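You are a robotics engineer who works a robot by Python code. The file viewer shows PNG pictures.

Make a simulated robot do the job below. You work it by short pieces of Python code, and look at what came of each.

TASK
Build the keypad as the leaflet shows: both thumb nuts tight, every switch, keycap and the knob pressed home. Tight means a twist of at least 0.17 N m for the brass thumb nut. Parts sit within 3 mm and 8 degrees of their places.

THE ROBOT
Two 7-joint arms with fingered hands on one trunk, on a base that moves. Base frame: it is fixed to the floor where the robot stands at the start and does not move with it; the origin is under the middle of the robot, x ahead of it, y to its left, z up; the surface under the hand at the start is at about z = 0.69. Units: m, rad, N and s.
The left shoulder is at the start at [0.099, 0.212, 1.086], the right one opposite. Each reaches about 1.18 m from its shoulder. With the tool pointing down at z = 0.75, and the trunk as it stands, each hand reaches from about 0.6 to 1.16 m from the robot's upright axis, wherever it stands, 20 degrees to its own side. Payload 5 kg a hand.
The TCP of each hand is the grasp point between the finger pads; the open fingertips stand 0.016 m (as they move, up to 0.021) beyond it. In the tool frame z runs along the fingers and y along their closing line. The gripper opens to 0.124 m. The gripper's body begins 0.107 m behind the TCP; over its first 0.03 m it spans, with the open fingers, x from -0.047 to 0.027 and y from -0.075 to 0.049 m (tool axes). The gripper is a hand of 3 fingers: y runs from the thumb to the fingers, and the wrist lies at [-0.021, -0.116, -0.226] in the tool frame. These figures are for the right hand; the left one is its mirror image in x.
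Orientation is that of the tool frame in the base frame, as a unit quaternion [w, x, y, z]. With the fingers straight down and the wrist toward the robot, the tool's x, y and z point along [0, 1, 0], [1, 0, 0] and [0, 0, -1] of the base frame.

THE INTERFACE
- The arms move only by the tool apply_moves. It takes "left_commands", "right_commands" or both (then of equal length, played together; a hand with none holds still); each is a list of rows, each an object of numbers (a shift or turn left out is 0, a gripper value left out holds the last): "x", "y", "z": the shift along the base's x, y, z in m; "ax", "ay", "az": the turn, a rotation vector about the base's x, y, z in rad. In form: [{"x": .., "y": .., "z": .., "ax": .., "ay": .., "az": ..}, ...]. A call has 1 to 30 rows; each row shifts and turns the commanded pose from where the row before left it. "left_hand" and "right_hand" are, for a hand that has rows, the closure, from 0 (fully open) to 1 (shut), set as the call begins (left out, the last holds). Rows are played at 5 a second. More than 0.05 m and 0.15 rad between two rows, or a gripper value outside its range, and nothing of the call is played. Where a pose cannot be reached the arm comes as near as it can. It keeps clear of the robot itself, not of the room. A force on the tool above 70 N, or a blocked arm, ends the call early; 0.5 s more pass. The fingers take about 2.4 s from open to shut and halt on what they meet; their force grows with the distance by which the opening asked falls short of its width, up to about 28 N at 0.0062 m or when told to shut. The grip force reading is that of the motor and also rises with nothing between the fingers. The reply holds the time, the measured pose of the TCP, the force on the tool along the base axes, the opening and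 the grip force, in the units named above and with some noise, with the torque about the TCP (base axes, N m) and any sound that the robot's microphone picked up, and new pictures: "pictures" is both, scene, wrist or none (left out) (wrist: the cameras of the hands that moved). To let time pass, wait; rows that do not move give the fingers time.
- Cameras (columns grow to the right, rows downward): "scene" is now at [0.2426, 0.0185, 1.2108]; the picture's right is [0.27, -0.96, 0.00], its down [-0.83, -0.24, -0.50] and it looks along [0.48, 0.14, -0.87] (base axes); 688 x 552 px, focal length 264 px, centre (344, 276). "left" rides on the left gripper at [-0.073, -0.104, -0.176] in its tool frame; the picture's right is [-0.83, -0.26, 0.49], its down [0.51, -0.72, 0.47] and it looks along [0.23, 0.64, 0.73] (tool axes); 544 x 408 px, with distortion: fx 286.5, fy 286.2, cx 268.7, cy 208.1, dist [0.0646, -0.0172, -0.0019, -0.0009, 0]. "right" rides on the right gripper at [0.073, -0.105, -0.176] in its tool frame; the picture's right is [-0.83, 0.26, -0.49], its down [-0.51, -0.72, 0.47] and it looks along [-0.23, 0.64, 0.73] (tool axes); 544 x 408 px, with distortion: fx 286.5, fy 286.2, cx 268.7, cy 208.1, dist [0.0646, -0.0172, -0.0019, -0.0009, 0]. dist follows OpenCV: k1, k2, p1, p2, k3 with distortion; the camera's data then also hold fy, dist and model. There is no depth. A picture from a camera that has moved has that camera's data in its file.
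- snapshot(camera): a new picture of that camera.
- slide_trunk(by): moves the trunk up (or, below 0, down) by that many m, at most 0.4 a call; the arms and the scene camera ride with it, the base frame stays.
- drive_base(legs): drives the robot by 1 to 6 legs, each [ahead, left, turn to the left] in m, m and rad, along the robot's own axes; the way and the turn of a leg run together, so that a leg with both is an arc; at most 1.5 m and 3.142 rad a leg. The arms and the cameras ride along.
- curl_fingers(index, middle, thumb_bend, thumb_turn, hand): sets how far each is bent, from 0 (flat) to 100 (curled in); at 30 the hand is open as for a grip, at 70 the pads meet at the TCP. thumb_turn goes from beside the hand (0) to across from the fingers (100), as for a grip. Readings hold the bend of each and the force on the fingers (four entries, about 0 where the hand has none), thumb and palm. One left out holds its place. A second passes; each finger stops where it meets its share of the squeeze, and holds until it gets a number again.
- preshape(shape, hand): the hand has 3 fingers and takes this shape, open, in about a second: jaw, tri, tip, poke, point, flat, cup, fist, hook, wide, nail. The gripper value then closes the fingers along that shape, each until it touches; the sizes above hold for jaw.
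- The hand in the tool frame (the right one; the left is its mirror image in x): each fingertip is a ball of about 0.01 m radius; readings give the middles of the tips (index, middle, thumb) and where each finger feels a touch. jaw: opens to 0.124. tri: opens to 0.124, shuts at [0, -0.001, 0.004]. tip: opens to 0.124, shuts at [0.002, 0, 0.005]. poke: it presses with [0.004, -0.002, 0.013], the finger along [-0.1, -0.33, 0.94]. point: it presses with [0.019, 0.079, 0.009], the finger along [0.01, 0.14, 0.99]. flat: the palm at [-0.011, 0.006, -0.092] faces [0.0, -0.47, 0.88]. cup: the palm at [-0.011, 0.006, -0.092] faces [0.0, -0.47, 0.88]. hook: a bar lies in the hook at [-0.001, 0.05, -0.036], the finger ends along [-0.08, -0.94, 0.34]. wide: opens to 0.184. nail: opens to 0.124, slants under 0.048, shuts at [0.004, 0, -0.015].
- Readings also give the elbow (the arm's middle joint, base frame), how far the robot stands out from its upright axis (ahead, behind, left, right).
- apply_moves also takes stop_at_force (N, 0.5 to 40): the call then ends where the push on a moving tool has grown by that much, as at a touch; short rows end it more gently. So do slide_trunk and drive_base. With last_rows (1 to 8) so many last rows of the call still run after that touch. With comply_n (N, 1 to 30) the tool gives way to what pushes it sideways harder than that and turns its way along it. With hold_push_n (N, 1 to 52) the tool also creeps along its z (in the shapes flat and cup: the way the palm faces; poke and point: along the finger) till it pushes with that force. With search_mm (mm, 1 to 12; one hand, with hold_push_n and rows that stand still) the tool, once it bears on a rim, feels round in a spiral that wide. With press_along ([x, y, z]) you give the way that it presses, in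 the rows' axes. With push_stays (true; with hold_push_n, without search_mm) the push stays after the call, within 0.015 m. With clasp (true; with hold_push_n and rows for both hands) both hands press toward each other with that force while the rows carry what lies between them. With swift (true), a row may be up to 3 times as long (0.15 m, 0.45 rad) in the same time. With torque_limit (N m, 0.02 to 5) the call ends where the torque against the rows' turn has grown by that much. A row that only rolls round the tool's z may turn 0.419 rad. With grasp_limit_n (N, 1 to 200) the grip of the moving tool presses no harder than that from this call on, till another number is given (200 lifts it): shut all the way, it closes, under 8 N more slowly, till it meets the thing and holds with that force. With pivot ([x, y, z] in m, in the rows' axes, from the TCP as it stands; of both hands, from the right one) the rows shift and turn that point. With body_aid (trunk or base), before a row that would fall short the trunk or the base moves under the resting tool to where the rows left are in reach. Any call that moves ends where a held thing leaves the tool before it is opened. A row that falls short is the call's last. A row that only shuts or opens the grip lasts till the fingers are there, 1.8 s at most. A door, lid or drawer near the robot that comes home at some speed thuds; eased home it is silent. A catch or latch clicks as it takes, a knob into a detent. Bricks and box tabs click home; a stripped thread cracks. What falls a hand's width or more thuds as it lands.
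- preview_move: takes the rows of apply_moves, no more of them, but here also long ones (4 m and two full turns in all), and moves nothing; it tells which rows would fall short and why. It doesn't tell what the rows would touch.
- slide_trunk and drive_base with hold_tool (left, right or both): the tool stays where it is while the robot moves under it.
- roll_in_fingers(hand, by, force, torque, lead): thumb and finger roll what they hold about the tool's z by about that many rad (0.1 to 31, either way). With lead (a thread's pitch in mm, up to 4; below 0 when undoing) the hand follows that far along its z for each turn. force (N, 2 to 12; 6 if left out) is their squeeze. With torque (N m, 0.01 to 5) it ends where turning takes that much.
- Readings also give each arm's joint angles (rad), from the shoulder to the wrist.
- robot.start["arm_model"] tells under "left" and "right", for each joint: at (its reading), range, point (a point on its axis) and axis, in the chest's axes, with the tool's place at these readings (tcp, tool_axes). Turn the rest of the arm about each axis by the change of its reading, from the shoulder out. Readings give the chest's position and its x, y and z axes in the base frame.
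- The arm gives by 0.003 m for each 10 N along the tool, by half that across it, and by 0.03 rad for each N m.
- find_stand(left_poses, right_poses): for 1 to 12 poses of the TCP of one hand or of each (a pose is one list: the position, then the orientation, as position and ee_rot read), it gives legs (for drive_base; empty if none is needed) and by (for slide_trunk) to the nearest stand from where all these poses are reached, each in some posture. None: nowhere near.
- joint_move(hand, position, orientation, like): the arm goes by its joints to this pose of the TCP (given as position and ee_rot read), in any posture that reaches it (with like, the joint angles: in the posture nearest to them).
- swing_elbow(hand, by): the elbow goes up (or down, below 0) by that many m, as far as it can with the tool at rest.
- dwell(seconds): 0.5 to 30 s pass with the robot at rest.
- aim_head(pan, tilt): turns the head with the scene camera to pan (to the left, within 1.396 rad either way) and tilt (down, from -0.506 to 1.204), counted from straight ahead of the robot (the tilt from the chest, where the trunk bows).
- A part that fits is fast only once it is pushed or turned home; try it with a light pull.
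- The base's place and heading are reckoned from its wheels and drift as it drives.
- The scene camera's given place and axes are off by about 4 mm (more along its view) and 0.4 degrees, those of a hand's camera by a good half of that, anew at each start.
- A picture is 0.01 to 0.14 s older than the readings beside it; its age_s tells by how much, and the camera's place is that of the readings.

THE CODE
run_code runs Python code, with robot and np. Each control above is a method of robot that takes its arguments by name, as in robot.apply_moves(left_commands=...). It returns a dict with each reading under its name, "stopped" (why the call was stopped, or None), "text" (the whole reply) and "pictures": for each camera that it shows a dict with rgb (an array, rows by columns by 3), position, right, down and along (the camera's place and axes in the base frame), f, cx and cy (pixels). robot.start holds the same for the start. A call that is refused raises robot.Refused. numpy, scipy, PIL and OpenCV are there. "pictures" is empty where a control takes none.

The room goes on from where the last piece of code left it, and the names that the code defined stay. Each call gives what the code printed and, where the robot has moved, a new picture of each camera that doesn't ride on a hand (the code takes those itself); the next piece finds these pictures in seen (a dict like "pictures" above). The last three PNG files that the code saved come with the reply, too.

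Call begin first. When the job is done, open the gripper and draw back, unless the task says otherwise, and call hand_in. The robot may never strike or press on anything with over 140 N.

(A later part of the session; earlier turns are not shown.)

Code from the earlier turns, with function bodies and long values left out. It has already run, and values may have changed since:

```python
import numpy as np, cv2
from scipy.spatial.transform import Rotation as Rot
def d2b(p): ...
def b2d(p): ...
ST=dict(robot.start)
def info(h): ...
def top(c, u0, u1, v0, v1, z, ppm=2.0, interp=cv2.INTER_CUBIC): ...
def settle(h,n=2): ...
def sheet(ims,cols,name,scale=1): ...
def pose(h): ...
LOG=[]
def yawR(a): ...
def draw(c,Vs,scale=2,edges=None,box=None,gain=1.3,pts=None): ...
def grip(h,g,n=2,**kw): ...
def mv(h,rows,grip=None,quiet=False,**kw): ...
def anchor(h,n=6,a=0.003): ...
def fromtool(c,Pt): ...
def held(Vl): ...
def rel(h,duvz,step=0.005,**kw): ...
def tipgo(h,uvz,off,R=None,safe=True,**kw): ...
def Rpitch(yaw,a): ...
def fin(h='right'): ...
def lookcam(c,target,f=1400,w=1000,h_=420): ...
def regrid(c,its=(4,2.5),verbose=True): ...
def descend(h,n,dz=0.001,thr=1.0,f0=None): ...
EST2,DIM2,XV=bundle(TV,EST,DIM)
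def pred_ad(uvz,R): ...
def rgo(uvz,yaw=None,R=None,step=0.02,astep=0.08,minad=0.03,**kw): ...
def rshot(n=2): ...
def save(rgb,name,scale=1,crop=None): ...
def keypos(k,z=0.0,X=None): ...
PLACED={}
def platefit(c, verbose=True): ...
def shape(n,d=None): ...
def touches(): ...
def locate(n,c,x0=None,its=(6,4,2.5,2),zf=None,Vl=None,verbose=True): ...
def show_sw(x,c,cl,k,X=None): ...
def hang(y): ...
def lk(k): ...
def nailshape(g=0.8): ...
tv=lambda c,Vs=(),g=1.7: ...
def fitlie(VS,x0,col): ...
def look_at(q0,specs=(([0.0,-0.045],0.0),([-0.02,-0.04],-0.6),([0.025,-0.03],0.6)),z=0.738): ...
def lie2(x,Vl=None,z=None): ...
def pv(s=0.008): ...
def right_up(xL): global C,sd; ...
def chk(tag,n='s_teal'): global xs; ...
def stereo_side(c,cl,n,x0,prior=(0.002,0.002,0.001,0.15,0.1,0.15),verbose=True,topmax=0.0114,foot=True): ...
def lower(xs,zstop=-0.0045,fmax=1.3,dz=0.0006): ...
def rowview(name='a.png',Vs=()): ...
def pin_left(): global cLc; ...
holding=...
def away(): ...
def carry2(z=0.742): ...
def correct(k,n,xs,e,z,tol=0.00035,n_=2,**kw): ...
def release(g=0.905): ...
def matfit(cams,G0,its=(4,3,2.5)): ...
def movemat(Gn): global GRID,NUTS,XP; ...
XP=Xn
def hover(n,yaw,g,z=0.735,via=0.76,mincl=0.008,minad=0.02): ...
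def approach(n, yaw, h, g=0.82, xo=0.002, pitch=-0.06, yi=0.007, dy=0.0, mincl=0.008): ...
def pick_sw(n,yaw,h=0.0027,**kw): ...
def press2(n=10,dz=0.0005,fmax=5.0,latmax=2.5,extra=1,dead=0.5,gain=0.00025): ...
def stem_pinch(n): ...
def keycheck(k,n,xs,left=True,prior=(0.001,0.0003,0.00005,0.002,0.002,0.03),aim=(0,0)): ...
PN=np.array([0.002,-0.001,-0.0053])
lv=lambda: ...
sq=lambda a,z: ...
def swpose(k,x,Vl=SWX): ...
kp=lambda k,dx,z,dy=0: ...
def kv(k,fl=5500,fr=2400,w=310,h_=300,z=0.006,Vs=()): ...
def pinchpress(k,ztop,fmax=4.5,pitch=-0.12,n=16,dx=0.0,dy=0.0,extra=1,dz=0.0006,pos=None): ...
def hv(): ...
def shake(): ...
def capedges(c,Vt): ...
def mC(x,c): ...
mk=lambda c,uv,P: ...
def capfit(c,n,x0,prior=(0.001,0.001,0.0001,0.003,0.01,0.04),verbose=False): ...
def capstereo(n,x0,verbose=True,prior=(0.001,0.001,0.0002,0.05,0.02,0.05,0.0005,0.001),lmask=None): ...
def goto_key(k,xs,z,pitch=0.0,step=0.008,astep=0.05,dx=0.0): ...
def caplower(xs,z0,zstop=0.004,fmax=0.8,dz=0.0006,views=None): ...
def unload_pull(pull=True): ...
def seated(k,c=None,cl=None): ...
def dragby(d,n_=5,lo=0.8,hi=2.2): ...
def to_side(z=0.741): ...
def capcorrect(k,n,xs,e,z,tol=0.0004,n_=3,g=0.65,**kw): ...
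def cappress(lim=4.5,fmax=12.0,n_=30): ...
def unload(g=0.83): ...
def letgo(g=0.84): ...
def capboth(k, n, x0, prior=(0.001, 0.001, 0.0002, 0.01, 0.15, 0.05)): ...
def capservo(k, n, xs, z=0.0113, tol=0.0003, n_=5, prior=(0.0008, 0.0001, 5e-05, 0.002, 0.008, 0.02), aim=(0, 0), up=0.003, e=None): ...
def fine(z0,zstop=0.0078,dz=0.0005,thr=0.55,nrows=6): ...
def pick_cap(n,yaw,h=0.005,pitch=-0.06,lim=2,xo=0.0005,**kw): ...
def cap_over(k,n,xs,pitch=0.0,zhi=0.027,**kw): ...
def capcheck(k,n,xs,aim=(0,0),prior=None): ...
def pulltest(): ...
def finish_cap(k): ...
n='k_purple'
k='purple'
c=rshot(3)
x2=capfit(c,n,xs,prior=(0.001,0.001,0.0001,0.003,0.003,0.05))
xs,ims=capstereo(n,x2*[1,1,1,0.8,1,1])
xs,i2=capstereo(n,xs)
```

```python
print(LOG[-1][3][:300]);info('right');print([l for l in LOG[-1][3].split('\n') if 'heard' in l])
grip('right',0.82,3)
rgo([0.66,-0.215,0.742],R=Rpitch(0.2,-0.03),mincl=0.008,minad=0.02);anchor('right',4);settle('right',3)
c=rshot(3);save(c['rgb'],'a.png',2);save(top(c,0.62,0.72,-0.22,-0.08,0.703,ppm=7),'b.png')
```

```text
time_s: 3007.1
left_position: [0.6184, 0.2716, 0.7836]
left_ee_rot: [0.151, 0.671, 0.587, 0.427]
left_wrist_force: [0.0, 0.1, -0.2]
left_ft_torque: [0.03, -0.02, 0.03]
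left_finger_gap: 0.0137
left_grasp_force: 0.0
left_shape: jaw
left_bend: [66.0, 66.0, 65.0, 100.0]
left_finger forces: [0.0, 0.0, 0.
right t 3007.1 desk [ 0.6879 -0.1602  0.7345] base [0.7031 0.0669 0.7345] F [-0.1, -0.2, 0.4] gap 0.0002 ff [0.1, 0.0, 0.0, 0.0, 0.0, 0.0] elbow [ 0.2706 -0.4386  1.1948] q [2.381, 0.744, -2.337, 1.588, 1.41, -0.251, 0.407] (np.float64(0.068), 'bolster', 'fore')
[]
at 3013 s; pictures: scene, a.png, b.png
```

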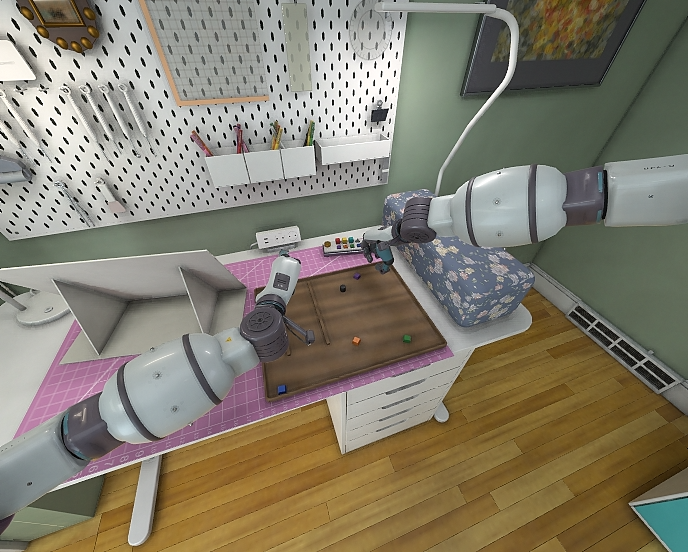

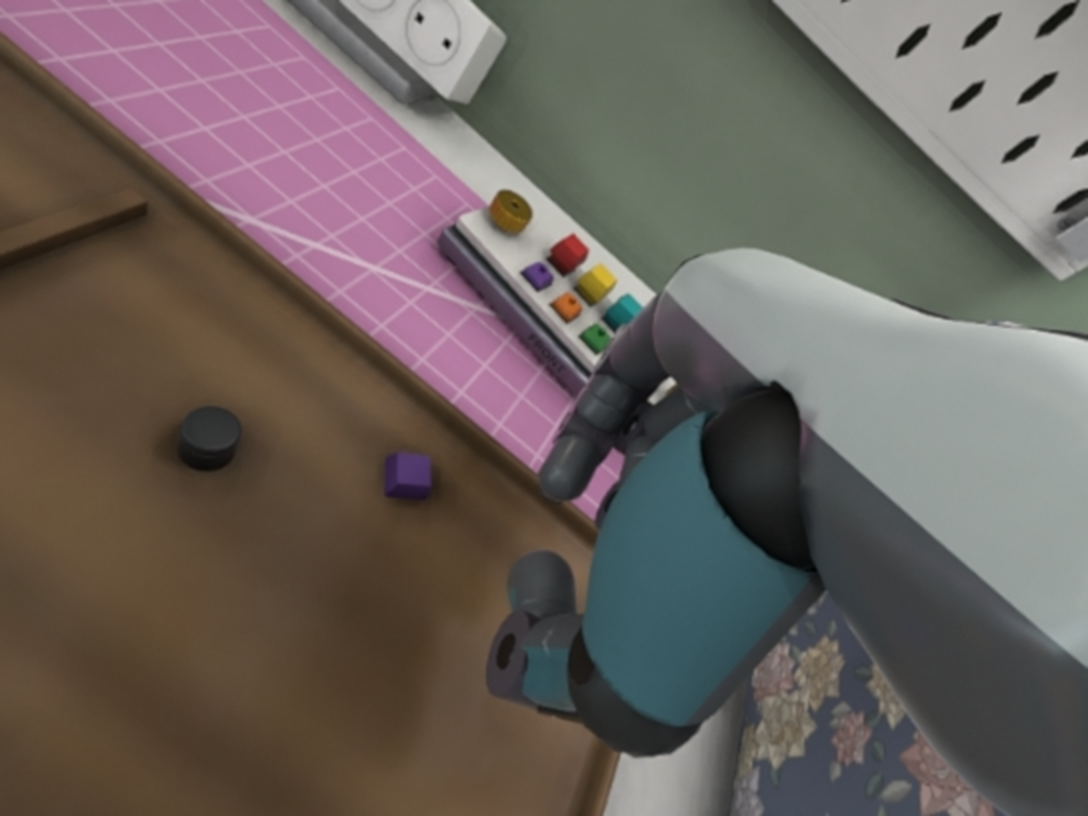

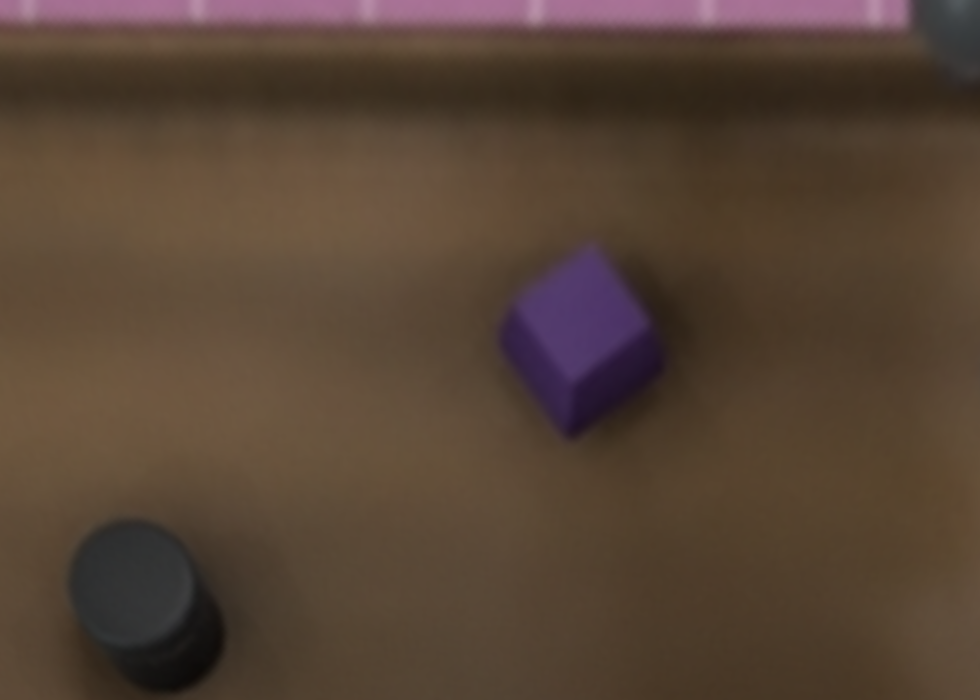

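```python
for h_,rows,kw,t in LOG[-16:-6]:
    d=dict(l.split(': ',1) for l in t.split('\n') if ': ' in l)
    print(len(rows),{k_:round(v,4) for k_,v in rows[0].items()},d['time_s'],d['right_finger forces'],d['right_finger_gap'],d['right_grasp_force'],d.get('right_touch'),d['right_fingertips'],d['right_joint angles'])
```

```text
2 {'x': 0} 2992.0 [0.1, 0.1, 0.0, 0.0, 0.0, 0.0] 0.0224 0.2 None [[0.0049, 0.0209, -0.0148], [-0.0133, -0.0044, -0.058], [0.0032, -0.0226, -0.0154]] [2.154, 1.005, -2.119, 2.068, 0.356, -0.935, 1.651]
10 {'x': 0} 2994.8 [2.2, 0.0, 0.0, 0.0, 1.9, 0.0] 0.0094 2.0 [[-0.0016, 0.0077, -0.0062], -, [-0.0022, -0.01, -0.006]] [[0.0041, 0.0143, -0.0135], [-0.0131, -0.0039, -0.0619], [0.0033, -0.0174, -0.0157]] [2.155, 1.005, -2.119, 2.068, 0.356, -0.935, 1.651]
3 {'x': 0} 2995.5 [2.1, 0.0, 0.1, 0.0, 1.9, 0.0] 0.0094 2.0 [[-0.0003, 0.0063, -0.0058], -, [-0.0033, -0.0106, -0.0058]] [[0.0041, 0.0143, -0.0135], [-0.0131, -0.0039, -0.0619], [0.0033, -0.0174, -0.0157]] [2.155, 1.005, -2.119, 2.068, 0.356, -0.935, 1.651]
3 {'x': 0.0, 'y': 0.0, 'z': 0.0012, 'ax': 0.0, 'ay': 0.0, 'az': 0.0} 2996.4 [1.5, 0.0, 0.1, 0.0, 1.5, 0.1] 0.0092 2.3 [[-0.0018, 0.0054, -0.0059], -, [-0.0032, -0.0092, -0.0068]] [[0.0057, 0.0137, -0.0141], [-0.0131, -0.0039, -0.0619], [0.0028, -0.0173, -0.0165]] [2.159, 1.009, -2.117, 2.072, 0.363, -0.937, 1.646]
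3 {'x': 0} 2997.1 [1.6, 0.0, 0.0, 0.0, 1.6, 0.1] 0.0092 1.9 [[-0.001, 0.0057, -0.0057], -, [-0.0026, -0.0083, -0.0058]] [[0.0057, 0.0137, -0.0141], [-0.0131, -0.0039, -0.0619], [0.0028, -0.0173, -0.0165]] [2.159, 1.009, -2.117, 2.072, 0.363, -0.937, 1.646]
25 {'x': 0} 3002.2 [1.6, 0.0, 0.0, 0.0, 1.5, 0.0] 0.0092 2.2 [[-0.0007, 0.0057, -0.0059], -, [-0.0033, -0.0088, -0.0056]] [[0.0057, 0.0137, -0.0141], [-0.0131, -0.0039, -0.0619], [0.0028, -0.0173, -0.0165]] [2.159, 1.009, -2.117, 2.072, 0.363, -0.937, 1.646]
4 {'x': 0.0, 'y': 0.0, 'z': 0.006, 'ax': 0.0, 'ay': 0.0, 'az': 0.0} 3003.5 [1.6, 0.1, 0.0, 0.1, 1.5, 0.1] 0.0092 2.0 [[-0.0017, 0.0058, -0.0064], -, [-0.003, -0.0086, -0.0057]] [[0.0057, 0.0137, -0.0141], [-0.0131, -0.0039, -0.0619], [0.0028, -0.0173, -0.0165]] [2.199, 1.025, -2.115, 2.098, 0.407, -0.948, 1.616]
9 {'x': 0.0102, 'y': 0.0054, 'z': -0.0, 'ax': -0.0033, 'ay': 0.0032, 'az': 0.0391} 3005.6 [1.5, 0.0, 0.1, 0.0, 1.5, 0.1] 0.0094 1.8 [[-0.0016, 0.006, -0.0063], -, [-0.0026, -0.0094, -0.0066]] [[0.0057, 0.0137, -0.0141], [-0.0131, -0.0039, -0.0619], [0.0028, -0.0173, -0.0165]] [2.288, 0.869, -2.183, 1.775, 0.74, -0.515, 1.134]
11 {'x': 0.0083, 'y': 0.0044, 'z': 0.0018, 'ax': -0.0055, 'ay': 0.0053, 'az': 0.0649} 3007.1 [0.1, 0.0, 0.0, 0.0, 0.0, 0.0] 0.0002 0.1 None [[0.0076, 0.0077, -0.0141], [-0.0129, -0.0052, -0.0565], [0.0031, -0.0112, -0.0174]] [2.381, 0.744, -2.337, 1.588, 1.41, -0.251, 0.407]
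3 {'x': 0} 3008.5 [0.0, 0.1, 0.0, 0.0, 0.1, 0.1] 0.0216 0.0 None [[0.0047, 0.0214, -0.0135], [-0.0126, -0.0039, -0.0564], [0.0026, -0.0222, -0.0159]] [2.382, 0.744, -2.335, 1.59, 1.41, -0.253, 0.408]
at 3013 s; pictures: none, as the robot has not moved
```

```python
EST2[n]=np.array([0.6715,-0.1635,0.64]);x,im=locate(n,c);EST2[n]=x;print(pred_ad([x[0],x[1],0.698],Rpitch(x[2],-0.15)))
xs,ims=pick_cap(n,x[2],h=0.0056,pitch=-0.15,xo=0.001,lim=3)
p=b2d(pose('right')[0]);rgo([0.655,-0.165,p[2]+0.001],R=Rpitch(-0.15,-0.15),step=0.006,astep=0.04,mincl=0.008,minad=0.02);holding(0.7);settle('right',3);fin()
shake();c=rshot(4);x2=capfit(c,n,xs,prior=(0.001,0.001,0.0001,0.003,0.003,0.05));print((x2*1000).round(1),touches());fin()
sheet(ims+[tv(c,[held(shape(n))(x2,c)],1.9)],5,'a.png')
```

```text
fit n 48 med|e| 0.72 inl 0.60 [ 0.6737 -0.1631  0.6148]
(0.138, (np.float64(0.03), 'bolster', 'fore'), np.float64(0.0001))
[([0.0, 0.0, 0.0], 0.7), ([0.0, 0.0, 0.0], 0.0), ([0.0, 0.0, 0.0], 0.1), ([0.1, 0.1, 0.0], -0.4), ([0.1, 0.0, 0.0], 0.5), ([0.0, 0.0, 0.0], -0.4), ([0.1, 0.0, 0.1], -0.2)]
fit n 26 med|e| 0.04 inl 0.96 [ 0.6721 -0.1651  0.6146]
foot in tool [  1.25  -2.28  -0.78 150.51  -0.05  -6.37] ff [0.1, 0.0, 0.1, 0.0, 0.1, 0.0] F [-0.41, -0.2, -0.31]
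  gap 0.0082 ff [4.1, 0.0, 0.0, 0.1, 3.5, 0.0] tips [[6.2, 13.2, -13.2], [3.1, -18.0, -16.0]] z 0.6976 F [0.5, 0.3, 0.9] grip 3.0 t 3029.2
[[0.0, 0.0064, -0.0059], None, [-0.0027, -0.0093, -0.006]]
[[0.0, 0.0056, -0.0044], None, [-0.0016, -0.0103, -0.0062]]
  gap 0.0076 ff [3.3, 0.0, 0.0, 0.0, 3.0, 0.1] tips [[5.0, 12.6, -13.1], [3.1, -18.0, -16.0]] z 0.7011 F [0.5, -0.2, 0.2] grip 3.2 t 3030.6
in hand [  1.5  -4.8  -0.8 150.5   0.1 -12.7] [  1.6  -5.4  -0.8 150.5   0.3 -15.8]
  gap 0.0069 ff [3.6, 0.0, 0.0, 0.0, 3.4, 0.0] tips [[4.8, 12.6, -14.2], [3.1, -18.0, -16.0]] z 0.7041 F [0.4, 0.0, -0.6] grip 2.9 t 3035.5
[  1.8  -5.7  -0.8 150.4   0.4  10.5] [[-0.0014, 0.0056, -0.0065], None, [-0.0019, -0.0101, -0.0034]]
  gap 0.0069 ff [3.6, 0.1, 0.1, 0.0, 3.3, 0.0] tips [[4.8, 12.6, -14.2], [3.1, -18.0, -16.0]] z 0.7041 F [-0.4, 0.3, 0.5] grip 3.2 t 3040.2
at 3040 s; pictures: scene, a.png
```

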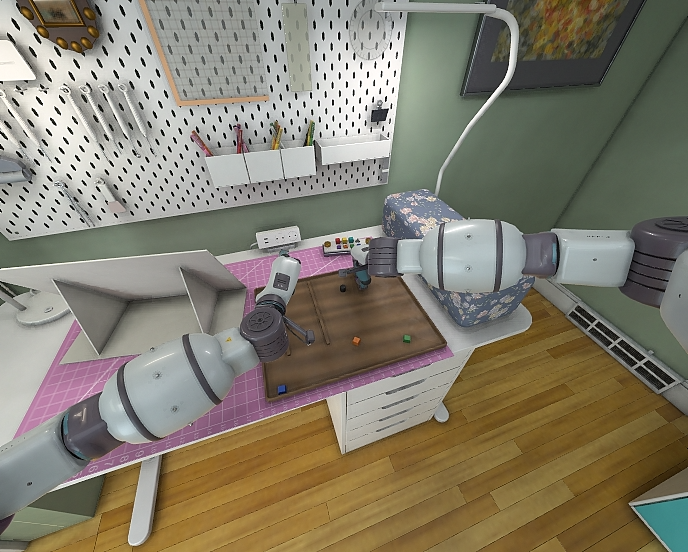

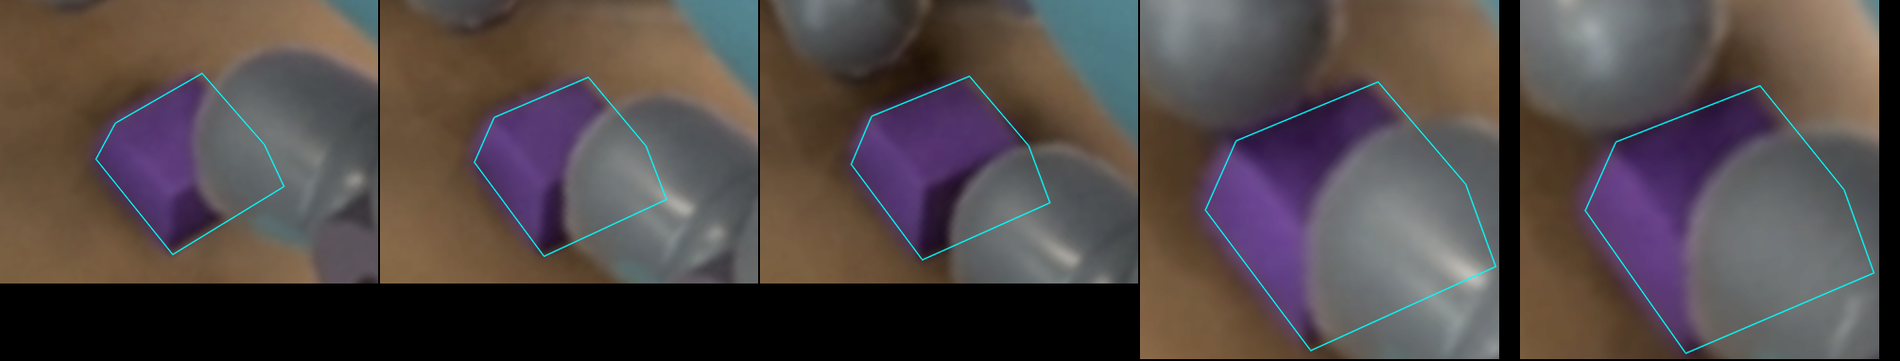

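```python
def tavg(n_=8):
    Ts=[]
    for i in range(n_):
        settle('right',1);t=touches()
        if t[0] and t[2]: Ts.append([t[0],t[2]])
    m=np.mean(Ts,0)*1000;print('touch',m.round(1).tolist(),'width %.1f mid %.2f'%(m[0,1]-m[1,1],(m[0,1]+m[1,1])/2),'gap',ST['right_finger_gap'],'t',ST['time_s']);return m
ims=[]
for i in range(3):
    tavg();c=rshot(4);x2=capfit(c,n,xs,prior=(0.001,0.001,0.0001,0.003,0.003,0.05));print((x2*1000).round(2));ims.append(tv(c,[held(shape(n))(x2,c)],1.9))
    if i<2: settle('right',20)
sheet(ims,3,'a.png')
```

```text
touch [[-1.3, 5.9, -6.2], [-1.9, -9.8, -4.0]] width 15.7 mid -1.96 gap 0.0069 t 3042.6
[  1.85  -5.7   -0.77 150.38   0.42   5.73]
touch [[-1.1, 6.3, -6.1], [-2.2, -10.0, -4.1]] width 16.3 mid -1.83 gap 0.0069 t 3049.1
[  1.87  -5.67  -0.77 150.38   0.4    5.59]
touch [[-1.0, 6.2, -6.1], [-2.1, -9.9, -4.0]] width 16.1 mid -1.89 gap 0.0069 t 3055.6
[  1.86  -5.69  -0.77 150.37   0.4    6.44]
at 3056 s; pictures: scene, a.png
```

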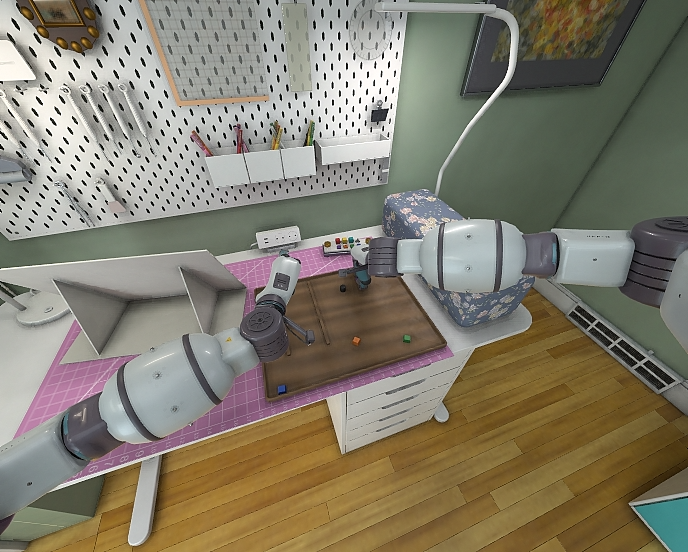

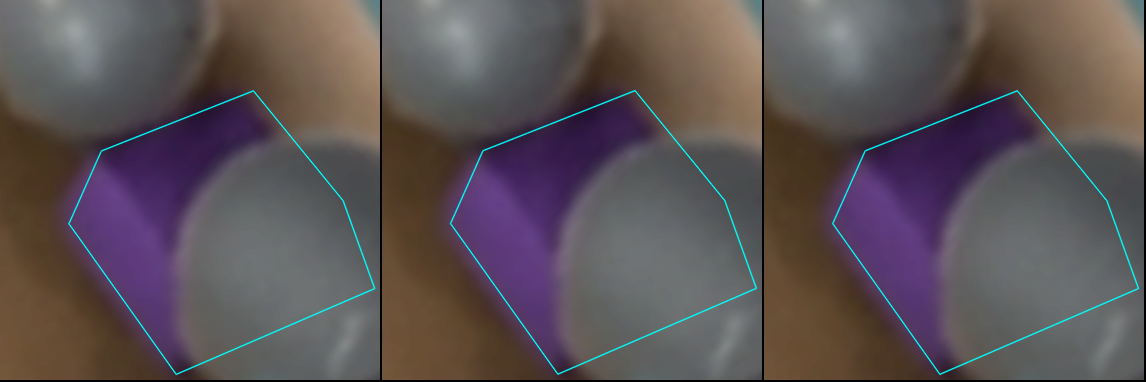

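```python
for r0 in (0.03,0.08):
    x3=capfit(c,n,np.array([0.0017,-0.0044,-0.0002,r0,0,0.0]),prior=(0.001,0.001,0.0003,0.05,0.02,0.05),verbose=True);print((x3*1000).round(2))
x4=capfit(c,n,np.array([0.0017,-0.0044,-0.0001,0.035,0,0.0]),prior=(0.001,0.001,0.00005,0.002,0.01,0.05));print((x4*1000).round(2))
ims=[draw(lookcam(c,fromtool(c,(0.003,-0.002,-0.006)),2800,420,420),[held(shape(n))(v,c)],1,gain=2.0,edges=lambda c_,V_:capedges(c,V_)) for v in (x3,x4)]
def carry_front(k,xs,pitch):
    p=b2d(pose('right')[0]);rel('right',[0,0,0.724-p[2]],0.004);holding(0.7);p=b2d(pose('right')[0])
    R=Rpitch(XP[3],-0.15);tgt=np.array([0.76,keypos(k)[1]+0.008,0.738]);k_=int(np.ceil(np.linalg.norm(tgt-p)/0.15));R0_=pose('right')[1];dr=Rot.from_matrix(R@R0_.T).as_rotvec()
    for i in range(1,k_+1):
        q=p+(tgt-p)*i/k_
        if i<k_: q[2]=0.724
        rgo(q,R=Rot.from_rotvec(dr*i/k_).as_matrix()@R0_,step=0.008,astep=0.04,mincl=0.008,minad=0.015);holding(0.7)
    goto_key(k,xs,0.021,pitch=pitch,step=0.006,astep=0.03);goto_key(k,xs,0.0150,pitch=pitch,step=0.003);settle('right',2)
xs=x4
carry_front(k,xs,-0.11);tavg(5)
x,cg,X2,e,i2=capcheck(k,n,xs);sheet(ims+i2,4,'a.png')
```

```text
fit n 33 med|e| 0.09 inl 1.00 [ 0.0017 -0.005  -0.0002  0.0365  0.0025 -0.0267]
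[  1.65  -4.99  -0.17  36.52   2.46 -26.71]
fit n 33 med|e| 0.09 inl 1.00 [ 0.0017 -0.0051 -0.0002  0.0759  0.0041 -0.0142]
[  1.66  -5.12  -0.17  75.91   4.09 -14.15]
[  1.62  -4.94  -0.1   35.01   0.62 -27.31]
touch [[-0.9, 6.0, -6.0], [-2.0, -9.6, -5.0]] width 15.7 mid -1.79 gap 0.007 t 3065.8
  cap-aim [ 0.84  0.45 15.47] rot [   1. -114.   -4.] plate [-0.2  0.  -0.   0. ] [[-0.0006, 0.0055, -0.0059], None, [-0.0018, -0.0094, -0.005]]
at 3066 s; pictures: scene, a.png
```

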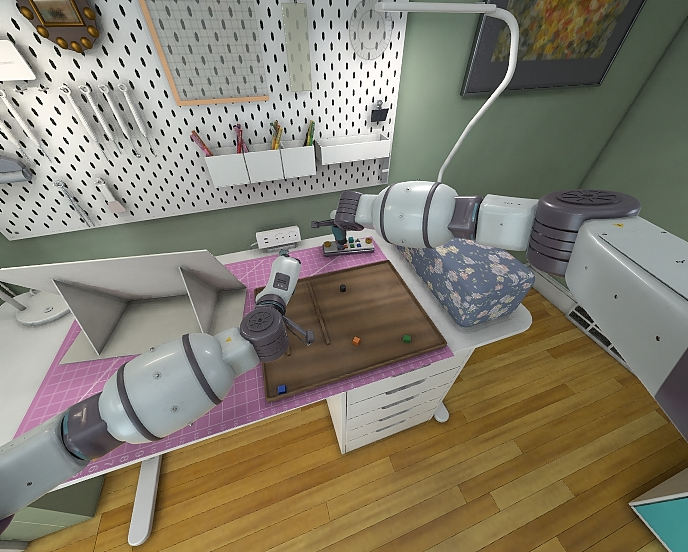

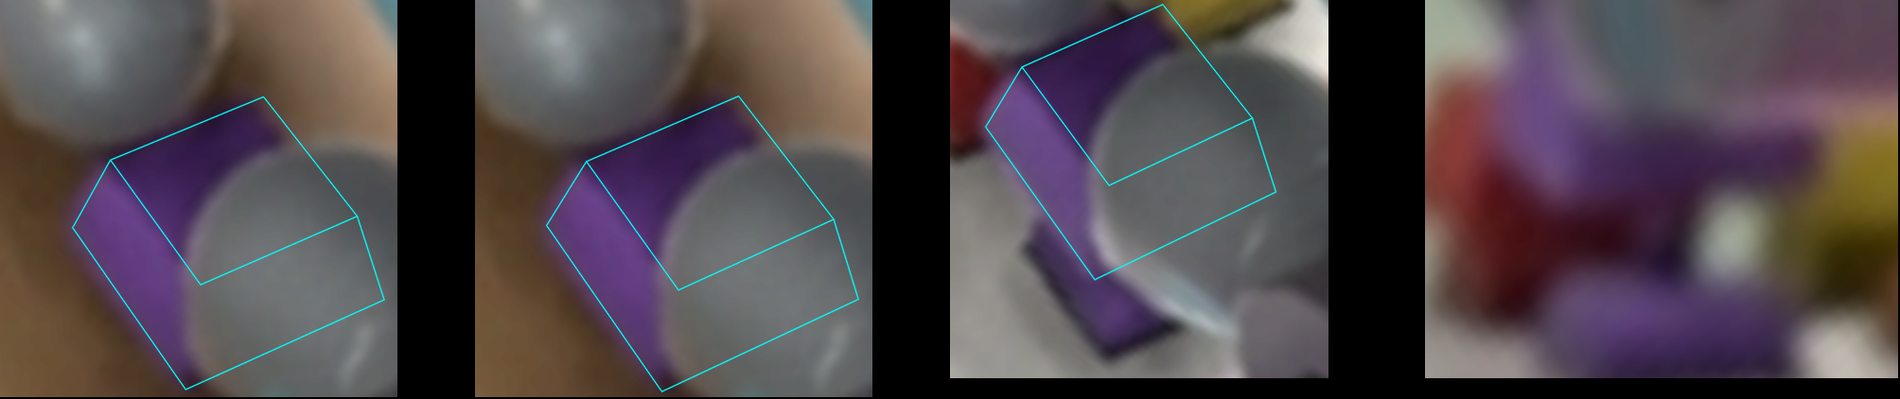

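```python
xs=np.array([0.0016,-0.0046,-0.0001,0.05,0,-0.027])
rel('right',[-e[0]*0.9-0.0003,-e[1]*0.9,0.0148-e[2]],0.0015)
x,cg,X2,e,ims=capservo(k,n,xs,z=0.0118,tol=0.00035)
zf,hit,F=fine(e[2],zstop=0.0075);print(touches())
ims+=capcheck(k,n,x)[4];sheet(ims,4,'a.png')
```

```text
cap-aim [-0.41 -0.08 12.22] rot [  1. -99.  -4.] plate [-0.2  0.  -0.  -0. ] [[-0.001, 0.0062, -0.0061], None, [-0.002, -0.0106, -0.0048]]
  cap-aim [ 0.62  0.09 11.54] rot [   1. -100.   -4.] plate [-0.2  0.  -0.  -0. ] [[-0.0018, 0.0058, -0.0054], None, [-0.0026, -0.0098, -0.0047]]
  cap-aim [-0.41  0.27 12.14] rot [   1. -100.   -4.] plate [-0.2  0.  -0.  -0.1] [[-0.0003, 0.0064, -0.0061], None, [-0.0031, -0.0101, -0.0046]]
  cap-aim [-0.32  0.15 11.72] rot [   1. -100.   -4.] plate [-0.2  0.  -0.   0. ] [[-0.0005, 0.0059, -0.0065], None, [-0.0017, -0.0099, -0.005]]
  cap z 11.2 [-0.11  0.17 -0.13] [3.6 3.3]
  cap z 10.7 [ 0.25  0.13 -0.17] [3.5 3.4]
  cap z 10.2 [ 0.34 -0.07  0.03] [3.6 3.1]
  cap z 9.7 [ 0.26  0.03 -0.03] [3.5 3.1]
  cap z 9.2 [0.22 0.06 0.23] [3.7 3. ]
  cap z 8.7 [ 0.39  0.03 -0.14] [3.6 3.1]
  cap z 8.2 [-0.3  -0.36  0.32] [3.3 3.5]
  cap z 7.7 [-0.15 -0.07  1.38] [4.2 4. ]
[[-0.0016, 0.0059, -0.0065], None, [-0.0025, -0.0099, -0.0049]]
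  cap-aim [ 0.01 -0.11  8.06] rot [   1. -100.   -4.] plate [-0.2  0.  -0.  -0.1] [[-0.0016, 0.0059, -0.0065], None, [-0.0025, -0.0099, -0.0049]]
at 3087 s; pictures: scene, a.png
```

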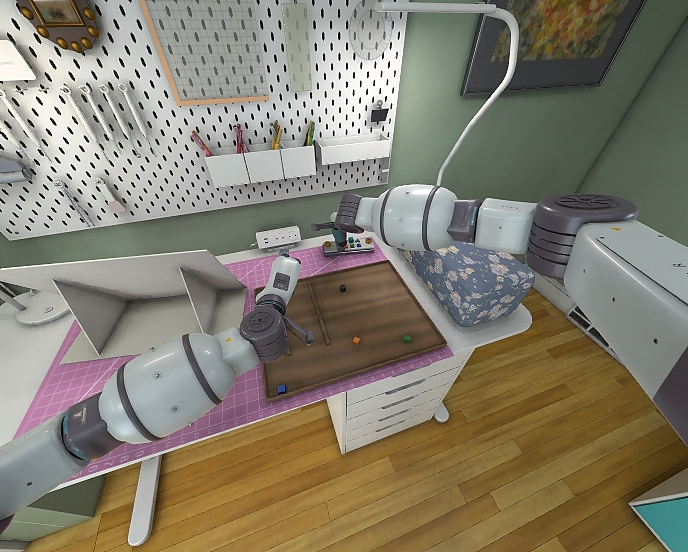

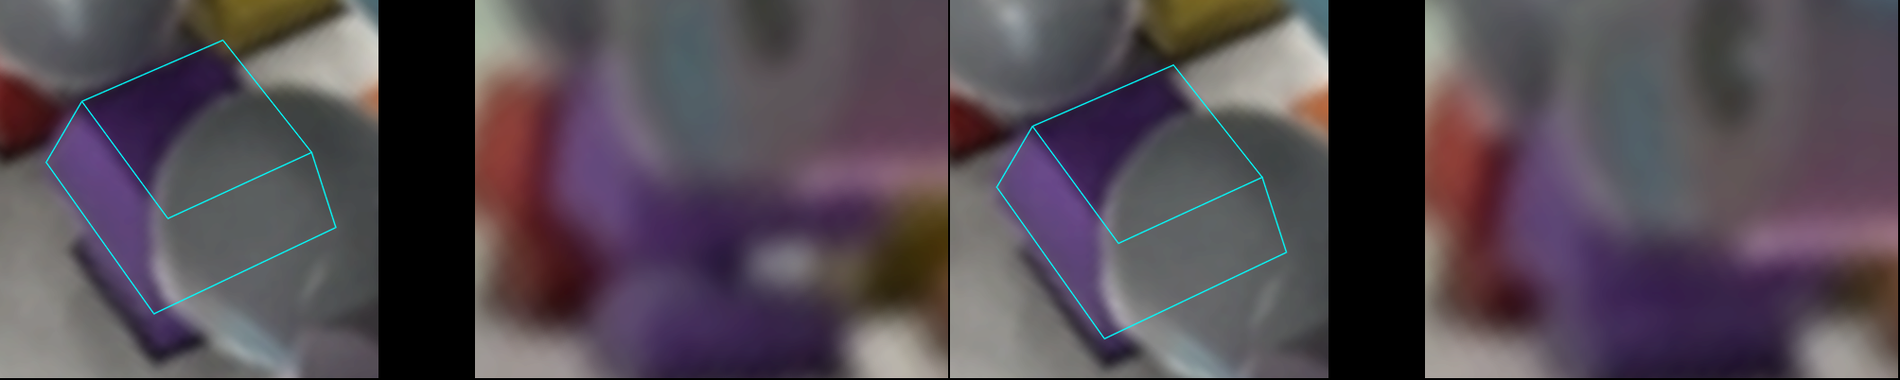

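```python
def letgo_front(g=0.865):
    mv('right',[dict(z=0.0006)]+[dict(z=0)]*4,grip=g,quiet=True);fin();rel('right',[-0.0005,0,0.012],0.003);settle('right',2)
letgo_front();ims=kv(k,6500,2300,450,400,z=0.011);PLACED[k]=0.016
sheet(ims,2,'a.png')
```

```text
SOUND ['heard: pop']
  gap 0.0175 ff [1.9, 0.1, 0.0, 0.0, 0.0, 0.0] tips [[4.1, 18.7, -13.6], [2.9, -18.8, -16.3]] z 0.7279 F [-0.5, 0.1, 2.5] grip 0.0 t 3089.3
at 3091 s; pictures: scene, a.png
```

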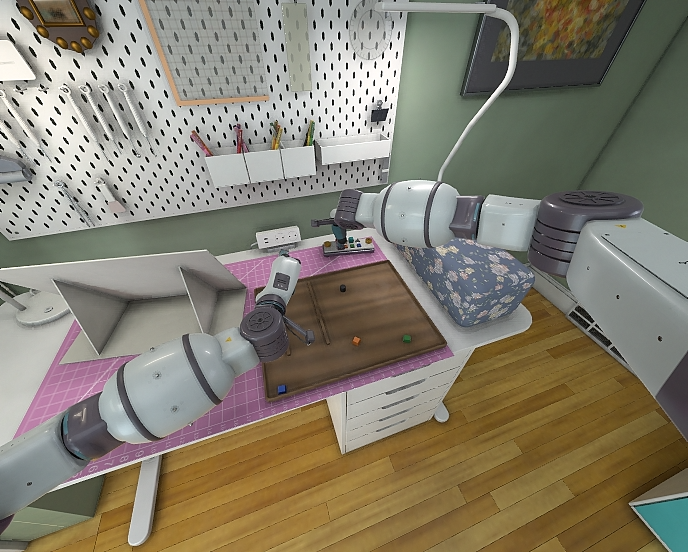

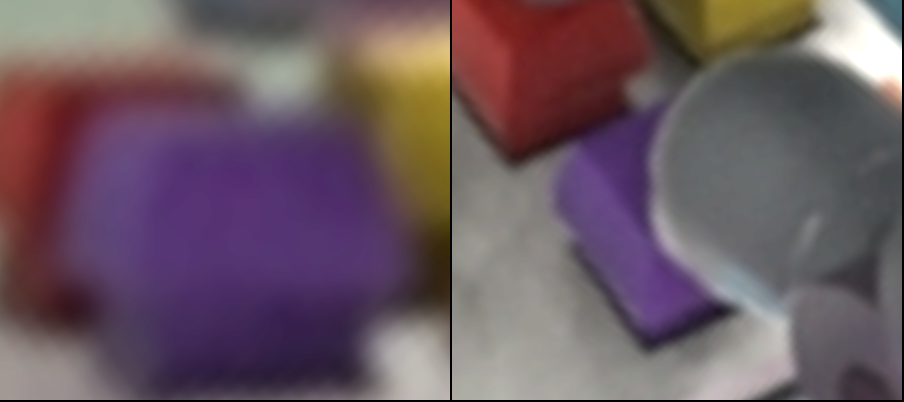

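```python
for h_,rows,kw,t in LOG[-4:-1]:
    print([l for l in t.split('\n') if l.startswith(('right_touch','heard','right_finger forces','right_mean','right_wrist','right_ft'))])
away();nailshape(0.82);anchor('right',4);settle('right',2);rowview('b.png');c=rshot(4);cg=regrid(c);print(platefit(cg),XP)
for q in ('red','yellow','teal','purple'): seated(q,cg)
save(draw(lookcam(cg,d2b(keypos('yellow',0.008)-[0.012,0,0]),2600,1100,700),[],1,gain=1.3),'a.png')
```

```text
['right_wrist_force: [0.1, 0.0, 1.5]', 'right_mean force: [-0.12, -0.11, 1.38]', 'right_ft_torque: [-0.01, 0.04, 0.01]', 'right_finger forces: [4.2, 0.0, 0.1, 0.0, 4.0, 0.0]', 'right_touch: [[-0.0016, 0.0059, -0.0065], -, [-0.0025, -0.0099, -0.0049]]']
['right_wrist_force: [-0.5, 0.1, 2.5]', 'right_mean force: [-1.18, -0.14, 1.81]', 'right_ft_torque: [0.0, -0.04, -0.04]', 'right_finger forces: [1.9, 0.1, 0.0, 0.0, 0.0, 0.0]', 'right_touch: [[0.0066, 0.025, -0.0061], -, -]', 'heard: pop']
['right_wrist_force: [0.1, 0.6, -0.2]', 'right_ft_torque: [-0.01, 0.0, 0.04]', 'right_finger forces: [0.0, 0.1, 0.0, 0.1, 0.1, 0.0]']
  regrid n 190 tool shift [ 0.2   0.58 -0.  ] rot [ 1.7  1.3 -2.1]
fit n 17 med|e| 0.05 inl 1.00 [ 0.8202 -0.1838  0.719  -0.1825]
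[ 0.8202 -0.1838  0.719  -0.1825] [ 0.8203 -0.1839  0.719  -0.1825]
red seated [ -0.1  -0.4   7.1 -32.6  39.   -5. ]
yellow seated [  0.6  -0.5   6.7  29.2 -61.8  -5.8]
teal seated [  1.   -0.7   6.1 -71.9  -5.1 -57.2]
purple seated [  1.7   0.7   5.3 -28.1  63.   -1.7]
at 3099 s; pictures: scene, b.png, a.png
```

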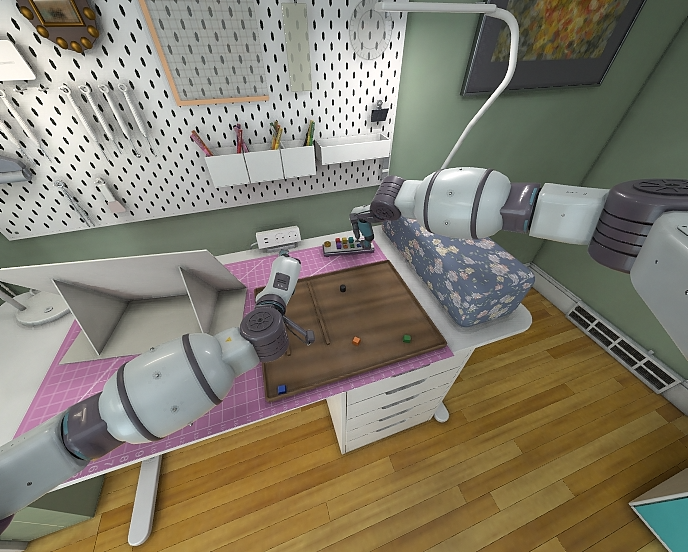

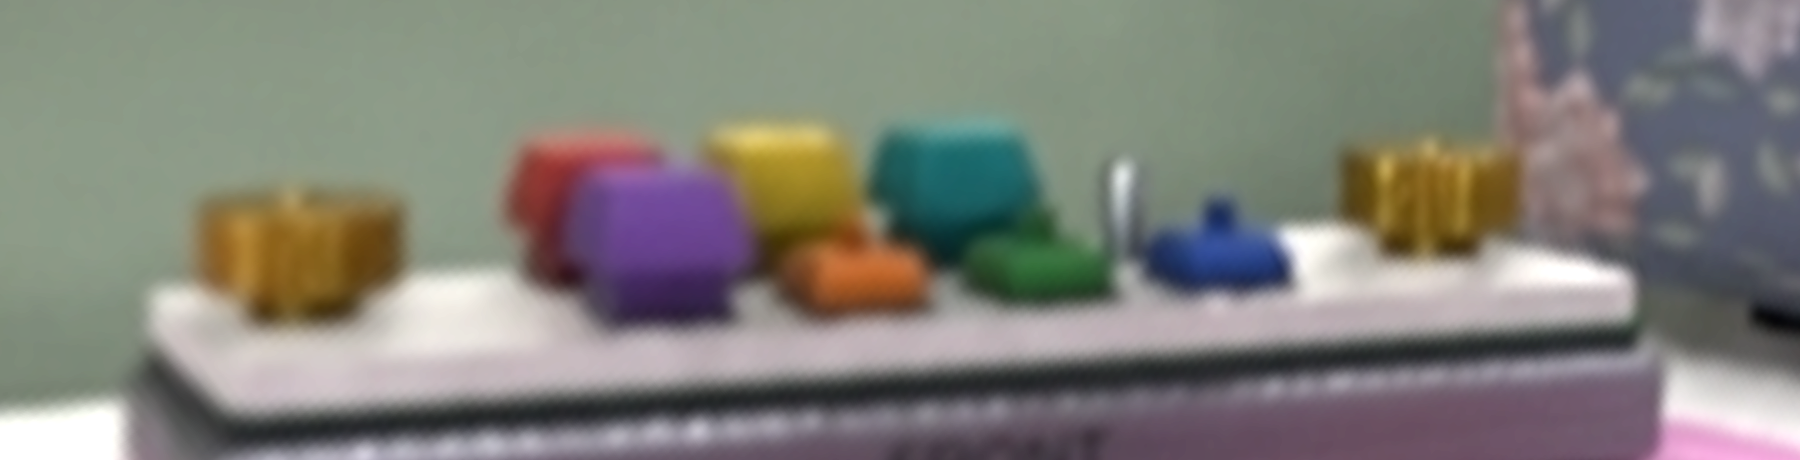

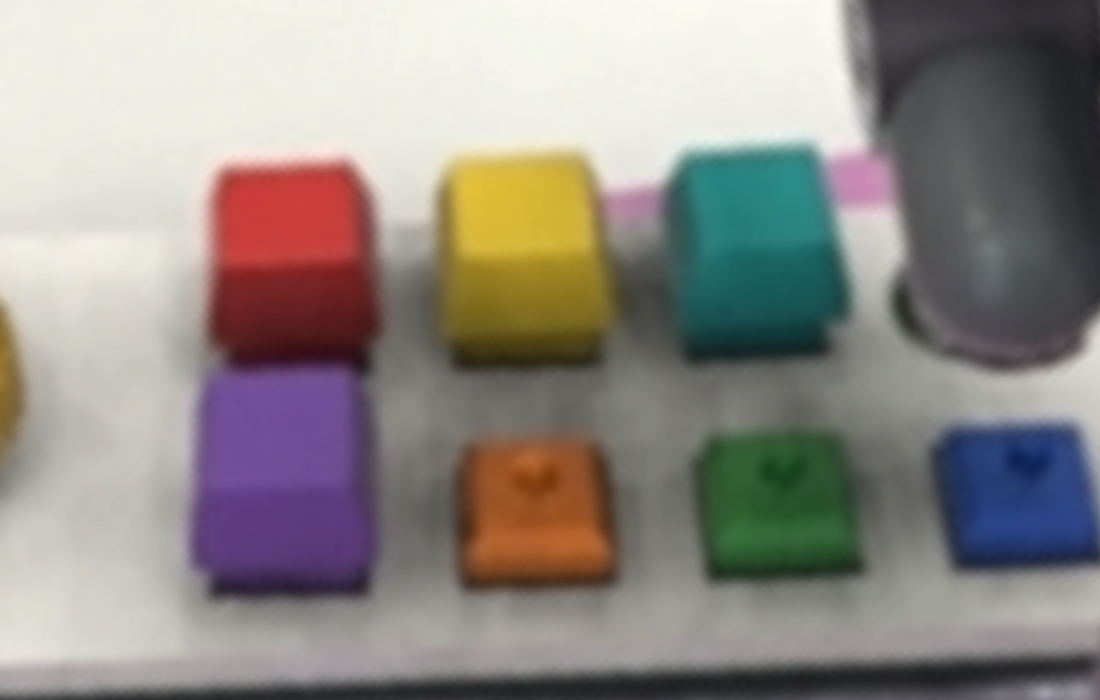

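```python
def toppress(k,ztop=0.0168,fmax=10.5,pitch=-0.06,dz=0.0008,n_=26,lim=6,pos=None,stop_after=1,want=1):
    R=Rpitch(XP[3],pitch);at=(lambda z:kp(k,0,z)) if pos is None else pos;p=b2d(pose('right')[0])
    zs=0.719+ztop+0.010-0.0053
    if p[2]<zs: rel('right',[0,0,zs-p[2]],0.003)
    grip('right',1.0,4,grasp_limit_n=lim)
    tipgo('right',at(ztop+0.012),PN,R=R,step=0.008,astep=0.04,mincl=0.008)
    tipgo('right',at(ztop+0.005),PN,R=R,step=0.003,mincl=0.008);settle('right',3)
    c=rshot(3);cg=regrid(c,verbose=False);sh=np.clip(b2d(cg['tool'][0]-c['tool'][0]),-0.002,0.002)
    tipgo('right',at(ztop+0.0012)-sh,PN,R=R,step=0.002,mincl=0.008);settle('right',3)
    F=b2d(np.array(ST['right_mean force']));snd=[];after=0;z0=pose('right')[0][2]
    for i in range(n_):
        d=np.where(np.abs(F[:2])>0.5,np.clip(F[:2]*0.0003,-0.0005,0.0005),0);lat=np.linalg.norm(F[:2]);w=d2b([*d,-dz if lat<1.8 else 0])
        r=mv('right',[dict(x=float(w[0]),y=float(w[1]),z=float(w[2]))]+[dict(z=0)]*3);F=b2d(np.array(ST['right_mean force']));ff=np.array(ST['right_finger forces'])
        print('  dz %.1f z %.4f'%((pose('right')[0][2]-z0)*1000,ST['right_position'][2]),F.round(1),ff[[0,1,4]],(np.array(ST['right_fingertips'])[[0,2]]*1000).round(0).tolist())
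        if len(snd)>=want: after+=1
        snd+=[(l,round(F[2],1)) for l in r['text'].split('\n') if 'heard' in l]
        if r['stopped'] or F[2]>fmax or np.linalg.norm(F[:2])>3.0 or (len(snd)>=want and after>=stop_after): break
    unload();rel('right',[0,0,0.004],0.001);rel('right',[0,0,0.008],0.004);print(k,snd);return snd
snd=toppress('red',want=2)
```

```text
dz -0.9 z 0.7303 [-0.1  0.   0.1] [0. 0. 0.] [[6.0, 6.0, -16.0], [3.0, -10.0, -16.0]]
  dz -1.6 z 0.7305 [ 0.3  0.3 -0. ] [0.  0.1 0.1] [[6.0, 6.0, -16.0], [3.0, -10.0, -16.0]]
  dz -2.3 z 0.7306 [0.4 0.  1. ] [0.1 0.  0.1] [[6.0, 6.0, -16.0], [3.0, -10.0, -16.0]]
  dz -2.9 z 0.7304 [0.2 0.  1.8] [0. 0. 0.] [[7.0, 6.0, -16.0], [3.0, -10.0, -16.0]]
  dz -3.7 z 0.7301 [0.4 0.3 3. ] [0.1 0.  0.1] [[7.0, 6.0, -16.0], [3.0, -10.0, -16.0]]
  dz -4.5 z 0.7301 [0.4 0.  3.3] [0. 0. 0.] [[7.0, 6.0, -16.0], [3.0, -10.0, -16.0]]
  dz -5.3 z 0.7282 [1.  0.4 4.7] [0. 0. 0.] [[7.0, 6.0, -16.0], [3.0, -10.0, -16.0]]
  dz -6.1 z 0.7281 [0.9 0.9 6.4] [0. 0. 0.] [[7.0, 6.0, -16.0], [3.0, -10.0, -16.0]]
  dz -6.9 z 0.7279 [-0.  -0.6  8.1] [0.1 0.  0. ] [[7.0, 6.0, -16.0], [3.0, -10.0, -16.0]]
  dz -7.7 z 0.7279 [-1.9  0.2  8.4] [0.  0.1 0.1] [[7.0, 6.0, -16.0], [3.0, -10.0, -16.0]]
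  dz -7.7 z 0.7279 [-0.1  0.3  7.7] [0.1 0.  0. ] [[7.0, 6.0, -16.0], [3.0, -10.0, -16.0]]
  dz -8.5 z 0.7278 [0.  0.3 9.2] [13.1  0.1  0. ] [[7.0, 6.0, -16.0], [3.0, -10.0, -16.0]]
  dz -9.3 z 0.7278 [0.1 0.4 9.4] [13.   0.1  0. ] [[7.0, 6.0, -16.0], [3.0, -10.0, -16.0]]
  dz -10.1 z 0.7277 [ 0.2  0.6 10.6] [13.9  0.   0. ] [[7.0, 6.0, -16.0], [3.0, -10.0, -16.0]]
unloaded [-0.   0.4  0.6]
red []
at 3127 s; pictures: scene
```

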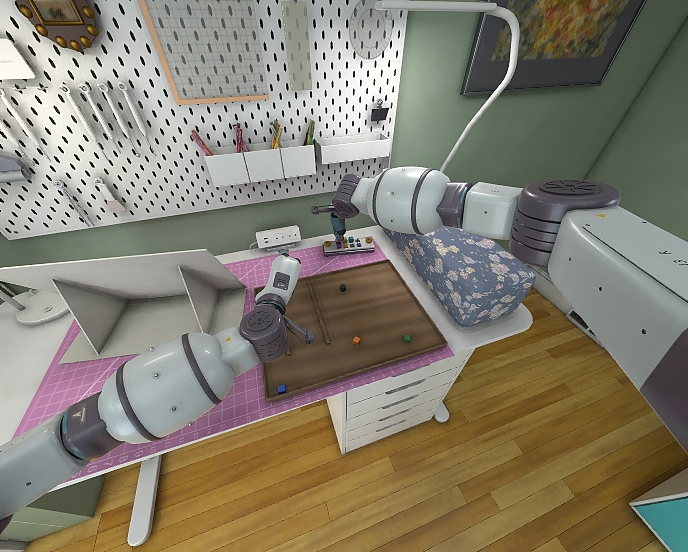

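```python
snd=toppress('purple',want=2,fmax=10.5)
```

```text
dz -0.9 z 0.7304 [-0.1  0.1  0.2] [0.  0.  0.1] [[7.0, 6.0, -16.0], [3.0, -10.0, -16.0]]
  dz -1.7 z 0.7301 [-0.3 -0.3  0.4] [0.  0.1 0.1] [[7.0, 6.0, -16.0], [3.0, -10.0, -16.0]]
  dz -2.4 z 0.7300 [0.1 0.1 0.3] [0.  0.1 0. ] [[7.0, 6.0, -16.0], [3.0, -10.0, -16.0]]
  dz -3.2 z 0.7299 [0.2 0.1 1.8] [0. 0. 0.] [[7.0, 6.0, -16.0], [3.0, -10.0, -16.0]]
  dz -4.0 z 0.7296 [0.6 0.3 3.7] [0.1 0.  0. ] [[7.0, 6.0, -16.0], [3.0, -10.0, -16.0]]
  dz -4.8 z 0.7294 [ 0.5 -0.3  4.6] [0.1 0.  0. ] [[7.0, 6.0, -16.0], [3.0, -10.0, -16.0]]
  dz -5.6 z 0.7293 [-0.9  0.   5. ] [0. 0. 0.] [[7.0, 6.0, -16.0], [3.0, -10.0, -16.0]]
  dz -6.4 z 0.7291 [-0.3 -0.3  6.8] [0. 0. 0.] [[7.0, 6.0, -16.0], [3.0, -10.0, -16.0]]
  dz -7.2 z 0.7292 [-0.1 -0.6  6.7] [0.  0.1 0. ] [[7.0, 6.0, -16.0], [3.0, -10.0, -16.0]]
  dz -8.0 z 0.7290 [-0.4 -0.3  7.8] [0.1 0.  0. ] [[7.0, 6.0, -16.0], [3.0, -10.0, -16.0]]
  SOUND ['heard: snap']
  dz -8.8 z 0.7292 [-0.4 -0.2  9.5] [0. 0. 0.] [[7.0, 6.0, -16.0], [3.0, -10.0, -16.0]]
  dz -9.6 z 0.7291 [-1.3 -0.9 10.8] [0. 0. 0.] [[7.0, 5.0, -16.0], [3.0, -10.0, -16.0]]
unloaded [-0.5 -0.1  0.5]
purple [('heard: snap', np.float64(9.5))]
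at 3149 s; pictures: scene
```

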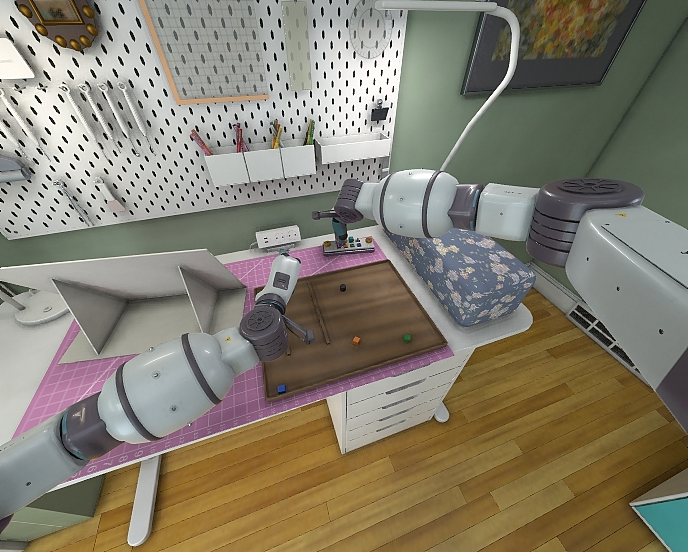

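```python
def pinch_at(k,hi,pitch,g=0.85,lim=2,zb=0.0073,xo=0.0005):
    # index nail hi over the cap's bottom
    R=Rpitch(XP[3],pitch);o_=np.array([xo,-0.003,-0.0053]);zc=zb+hi+np.sin(pitch)*0.009
    grip('right',g,3);p=b2d(pose('right')[0])
    tipgo('right',kp(k,0,0.028),o_,R=R,step=0.008,astep=0.04,mincl=0.008)
    tipgo('right',kp(k,0,0.021),o_,R=R,step=0.003,mincl=0.008);settle('right',3)
    c=rshot(3);cg=regrid(c,verbose=False);sh=np.clip(b2d(cg['tool'][0]-c['tool'][0]),-0.002,0.002)
    tipgo('right',kp(k,0,0.019)-sh,o_,R=R,step=0.002,mincl=0.008)
    m_=int(np.ceil((0.019-zc)/0.0008));descend('right',m_,(0.019-zc)/m_,0.3);settle('right',3)
    cg=regrid(rshot(3),verbose=False);p,R=cg['tool'];print('nail point vs key',((b2d(p+R@o_)-keypos(k))@yawR(XP[3])*1000).round(1),'wanted z',round(zc*1000,1),ST['right_mean force'])
print(pred_ad(keypos('red',0.01),Rpitch(XP[3],0.17)))
k='red';pinch_at(k,0.0046,0.17)
ims=kv(k,6500,2300,450,400,z=0.011);sheet(ims,2,'a.png');fin()
```

```text
(0.122, (np.float64(0.015), 'wall', 'hand'), np.float64(0.0))
[([0.0, 0.2, 0.1], -0.4), ([0.0, 0.0, 0.1], 0.1), ([0.0, 0.0, 0.0], -0.3), ([0.0, 0.1, 0.0], -0.2), ([0.0, 0.0, 0.1], 0.2), ([0.1, 0.0, 0.0], -0.4), ([0.0, 0.0, 0.0], 0.1)]
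nail point vs key [ 0.4  0.3 13.2] wanted z 13.4 [-0.29, 0.33, -0.43]
  gap 0.0184 ff [0.0, 0.0, 0.0, 0.1, 0.1, 0.0] tips [[5.7, 20.2, -13.9], [3.1, -19.2, -15.8]] z 0.7267 F [0.6, 1.1, -0.5] grip 0.0 t 3159.2
at 3159 s; pictures: scene, a.png
```

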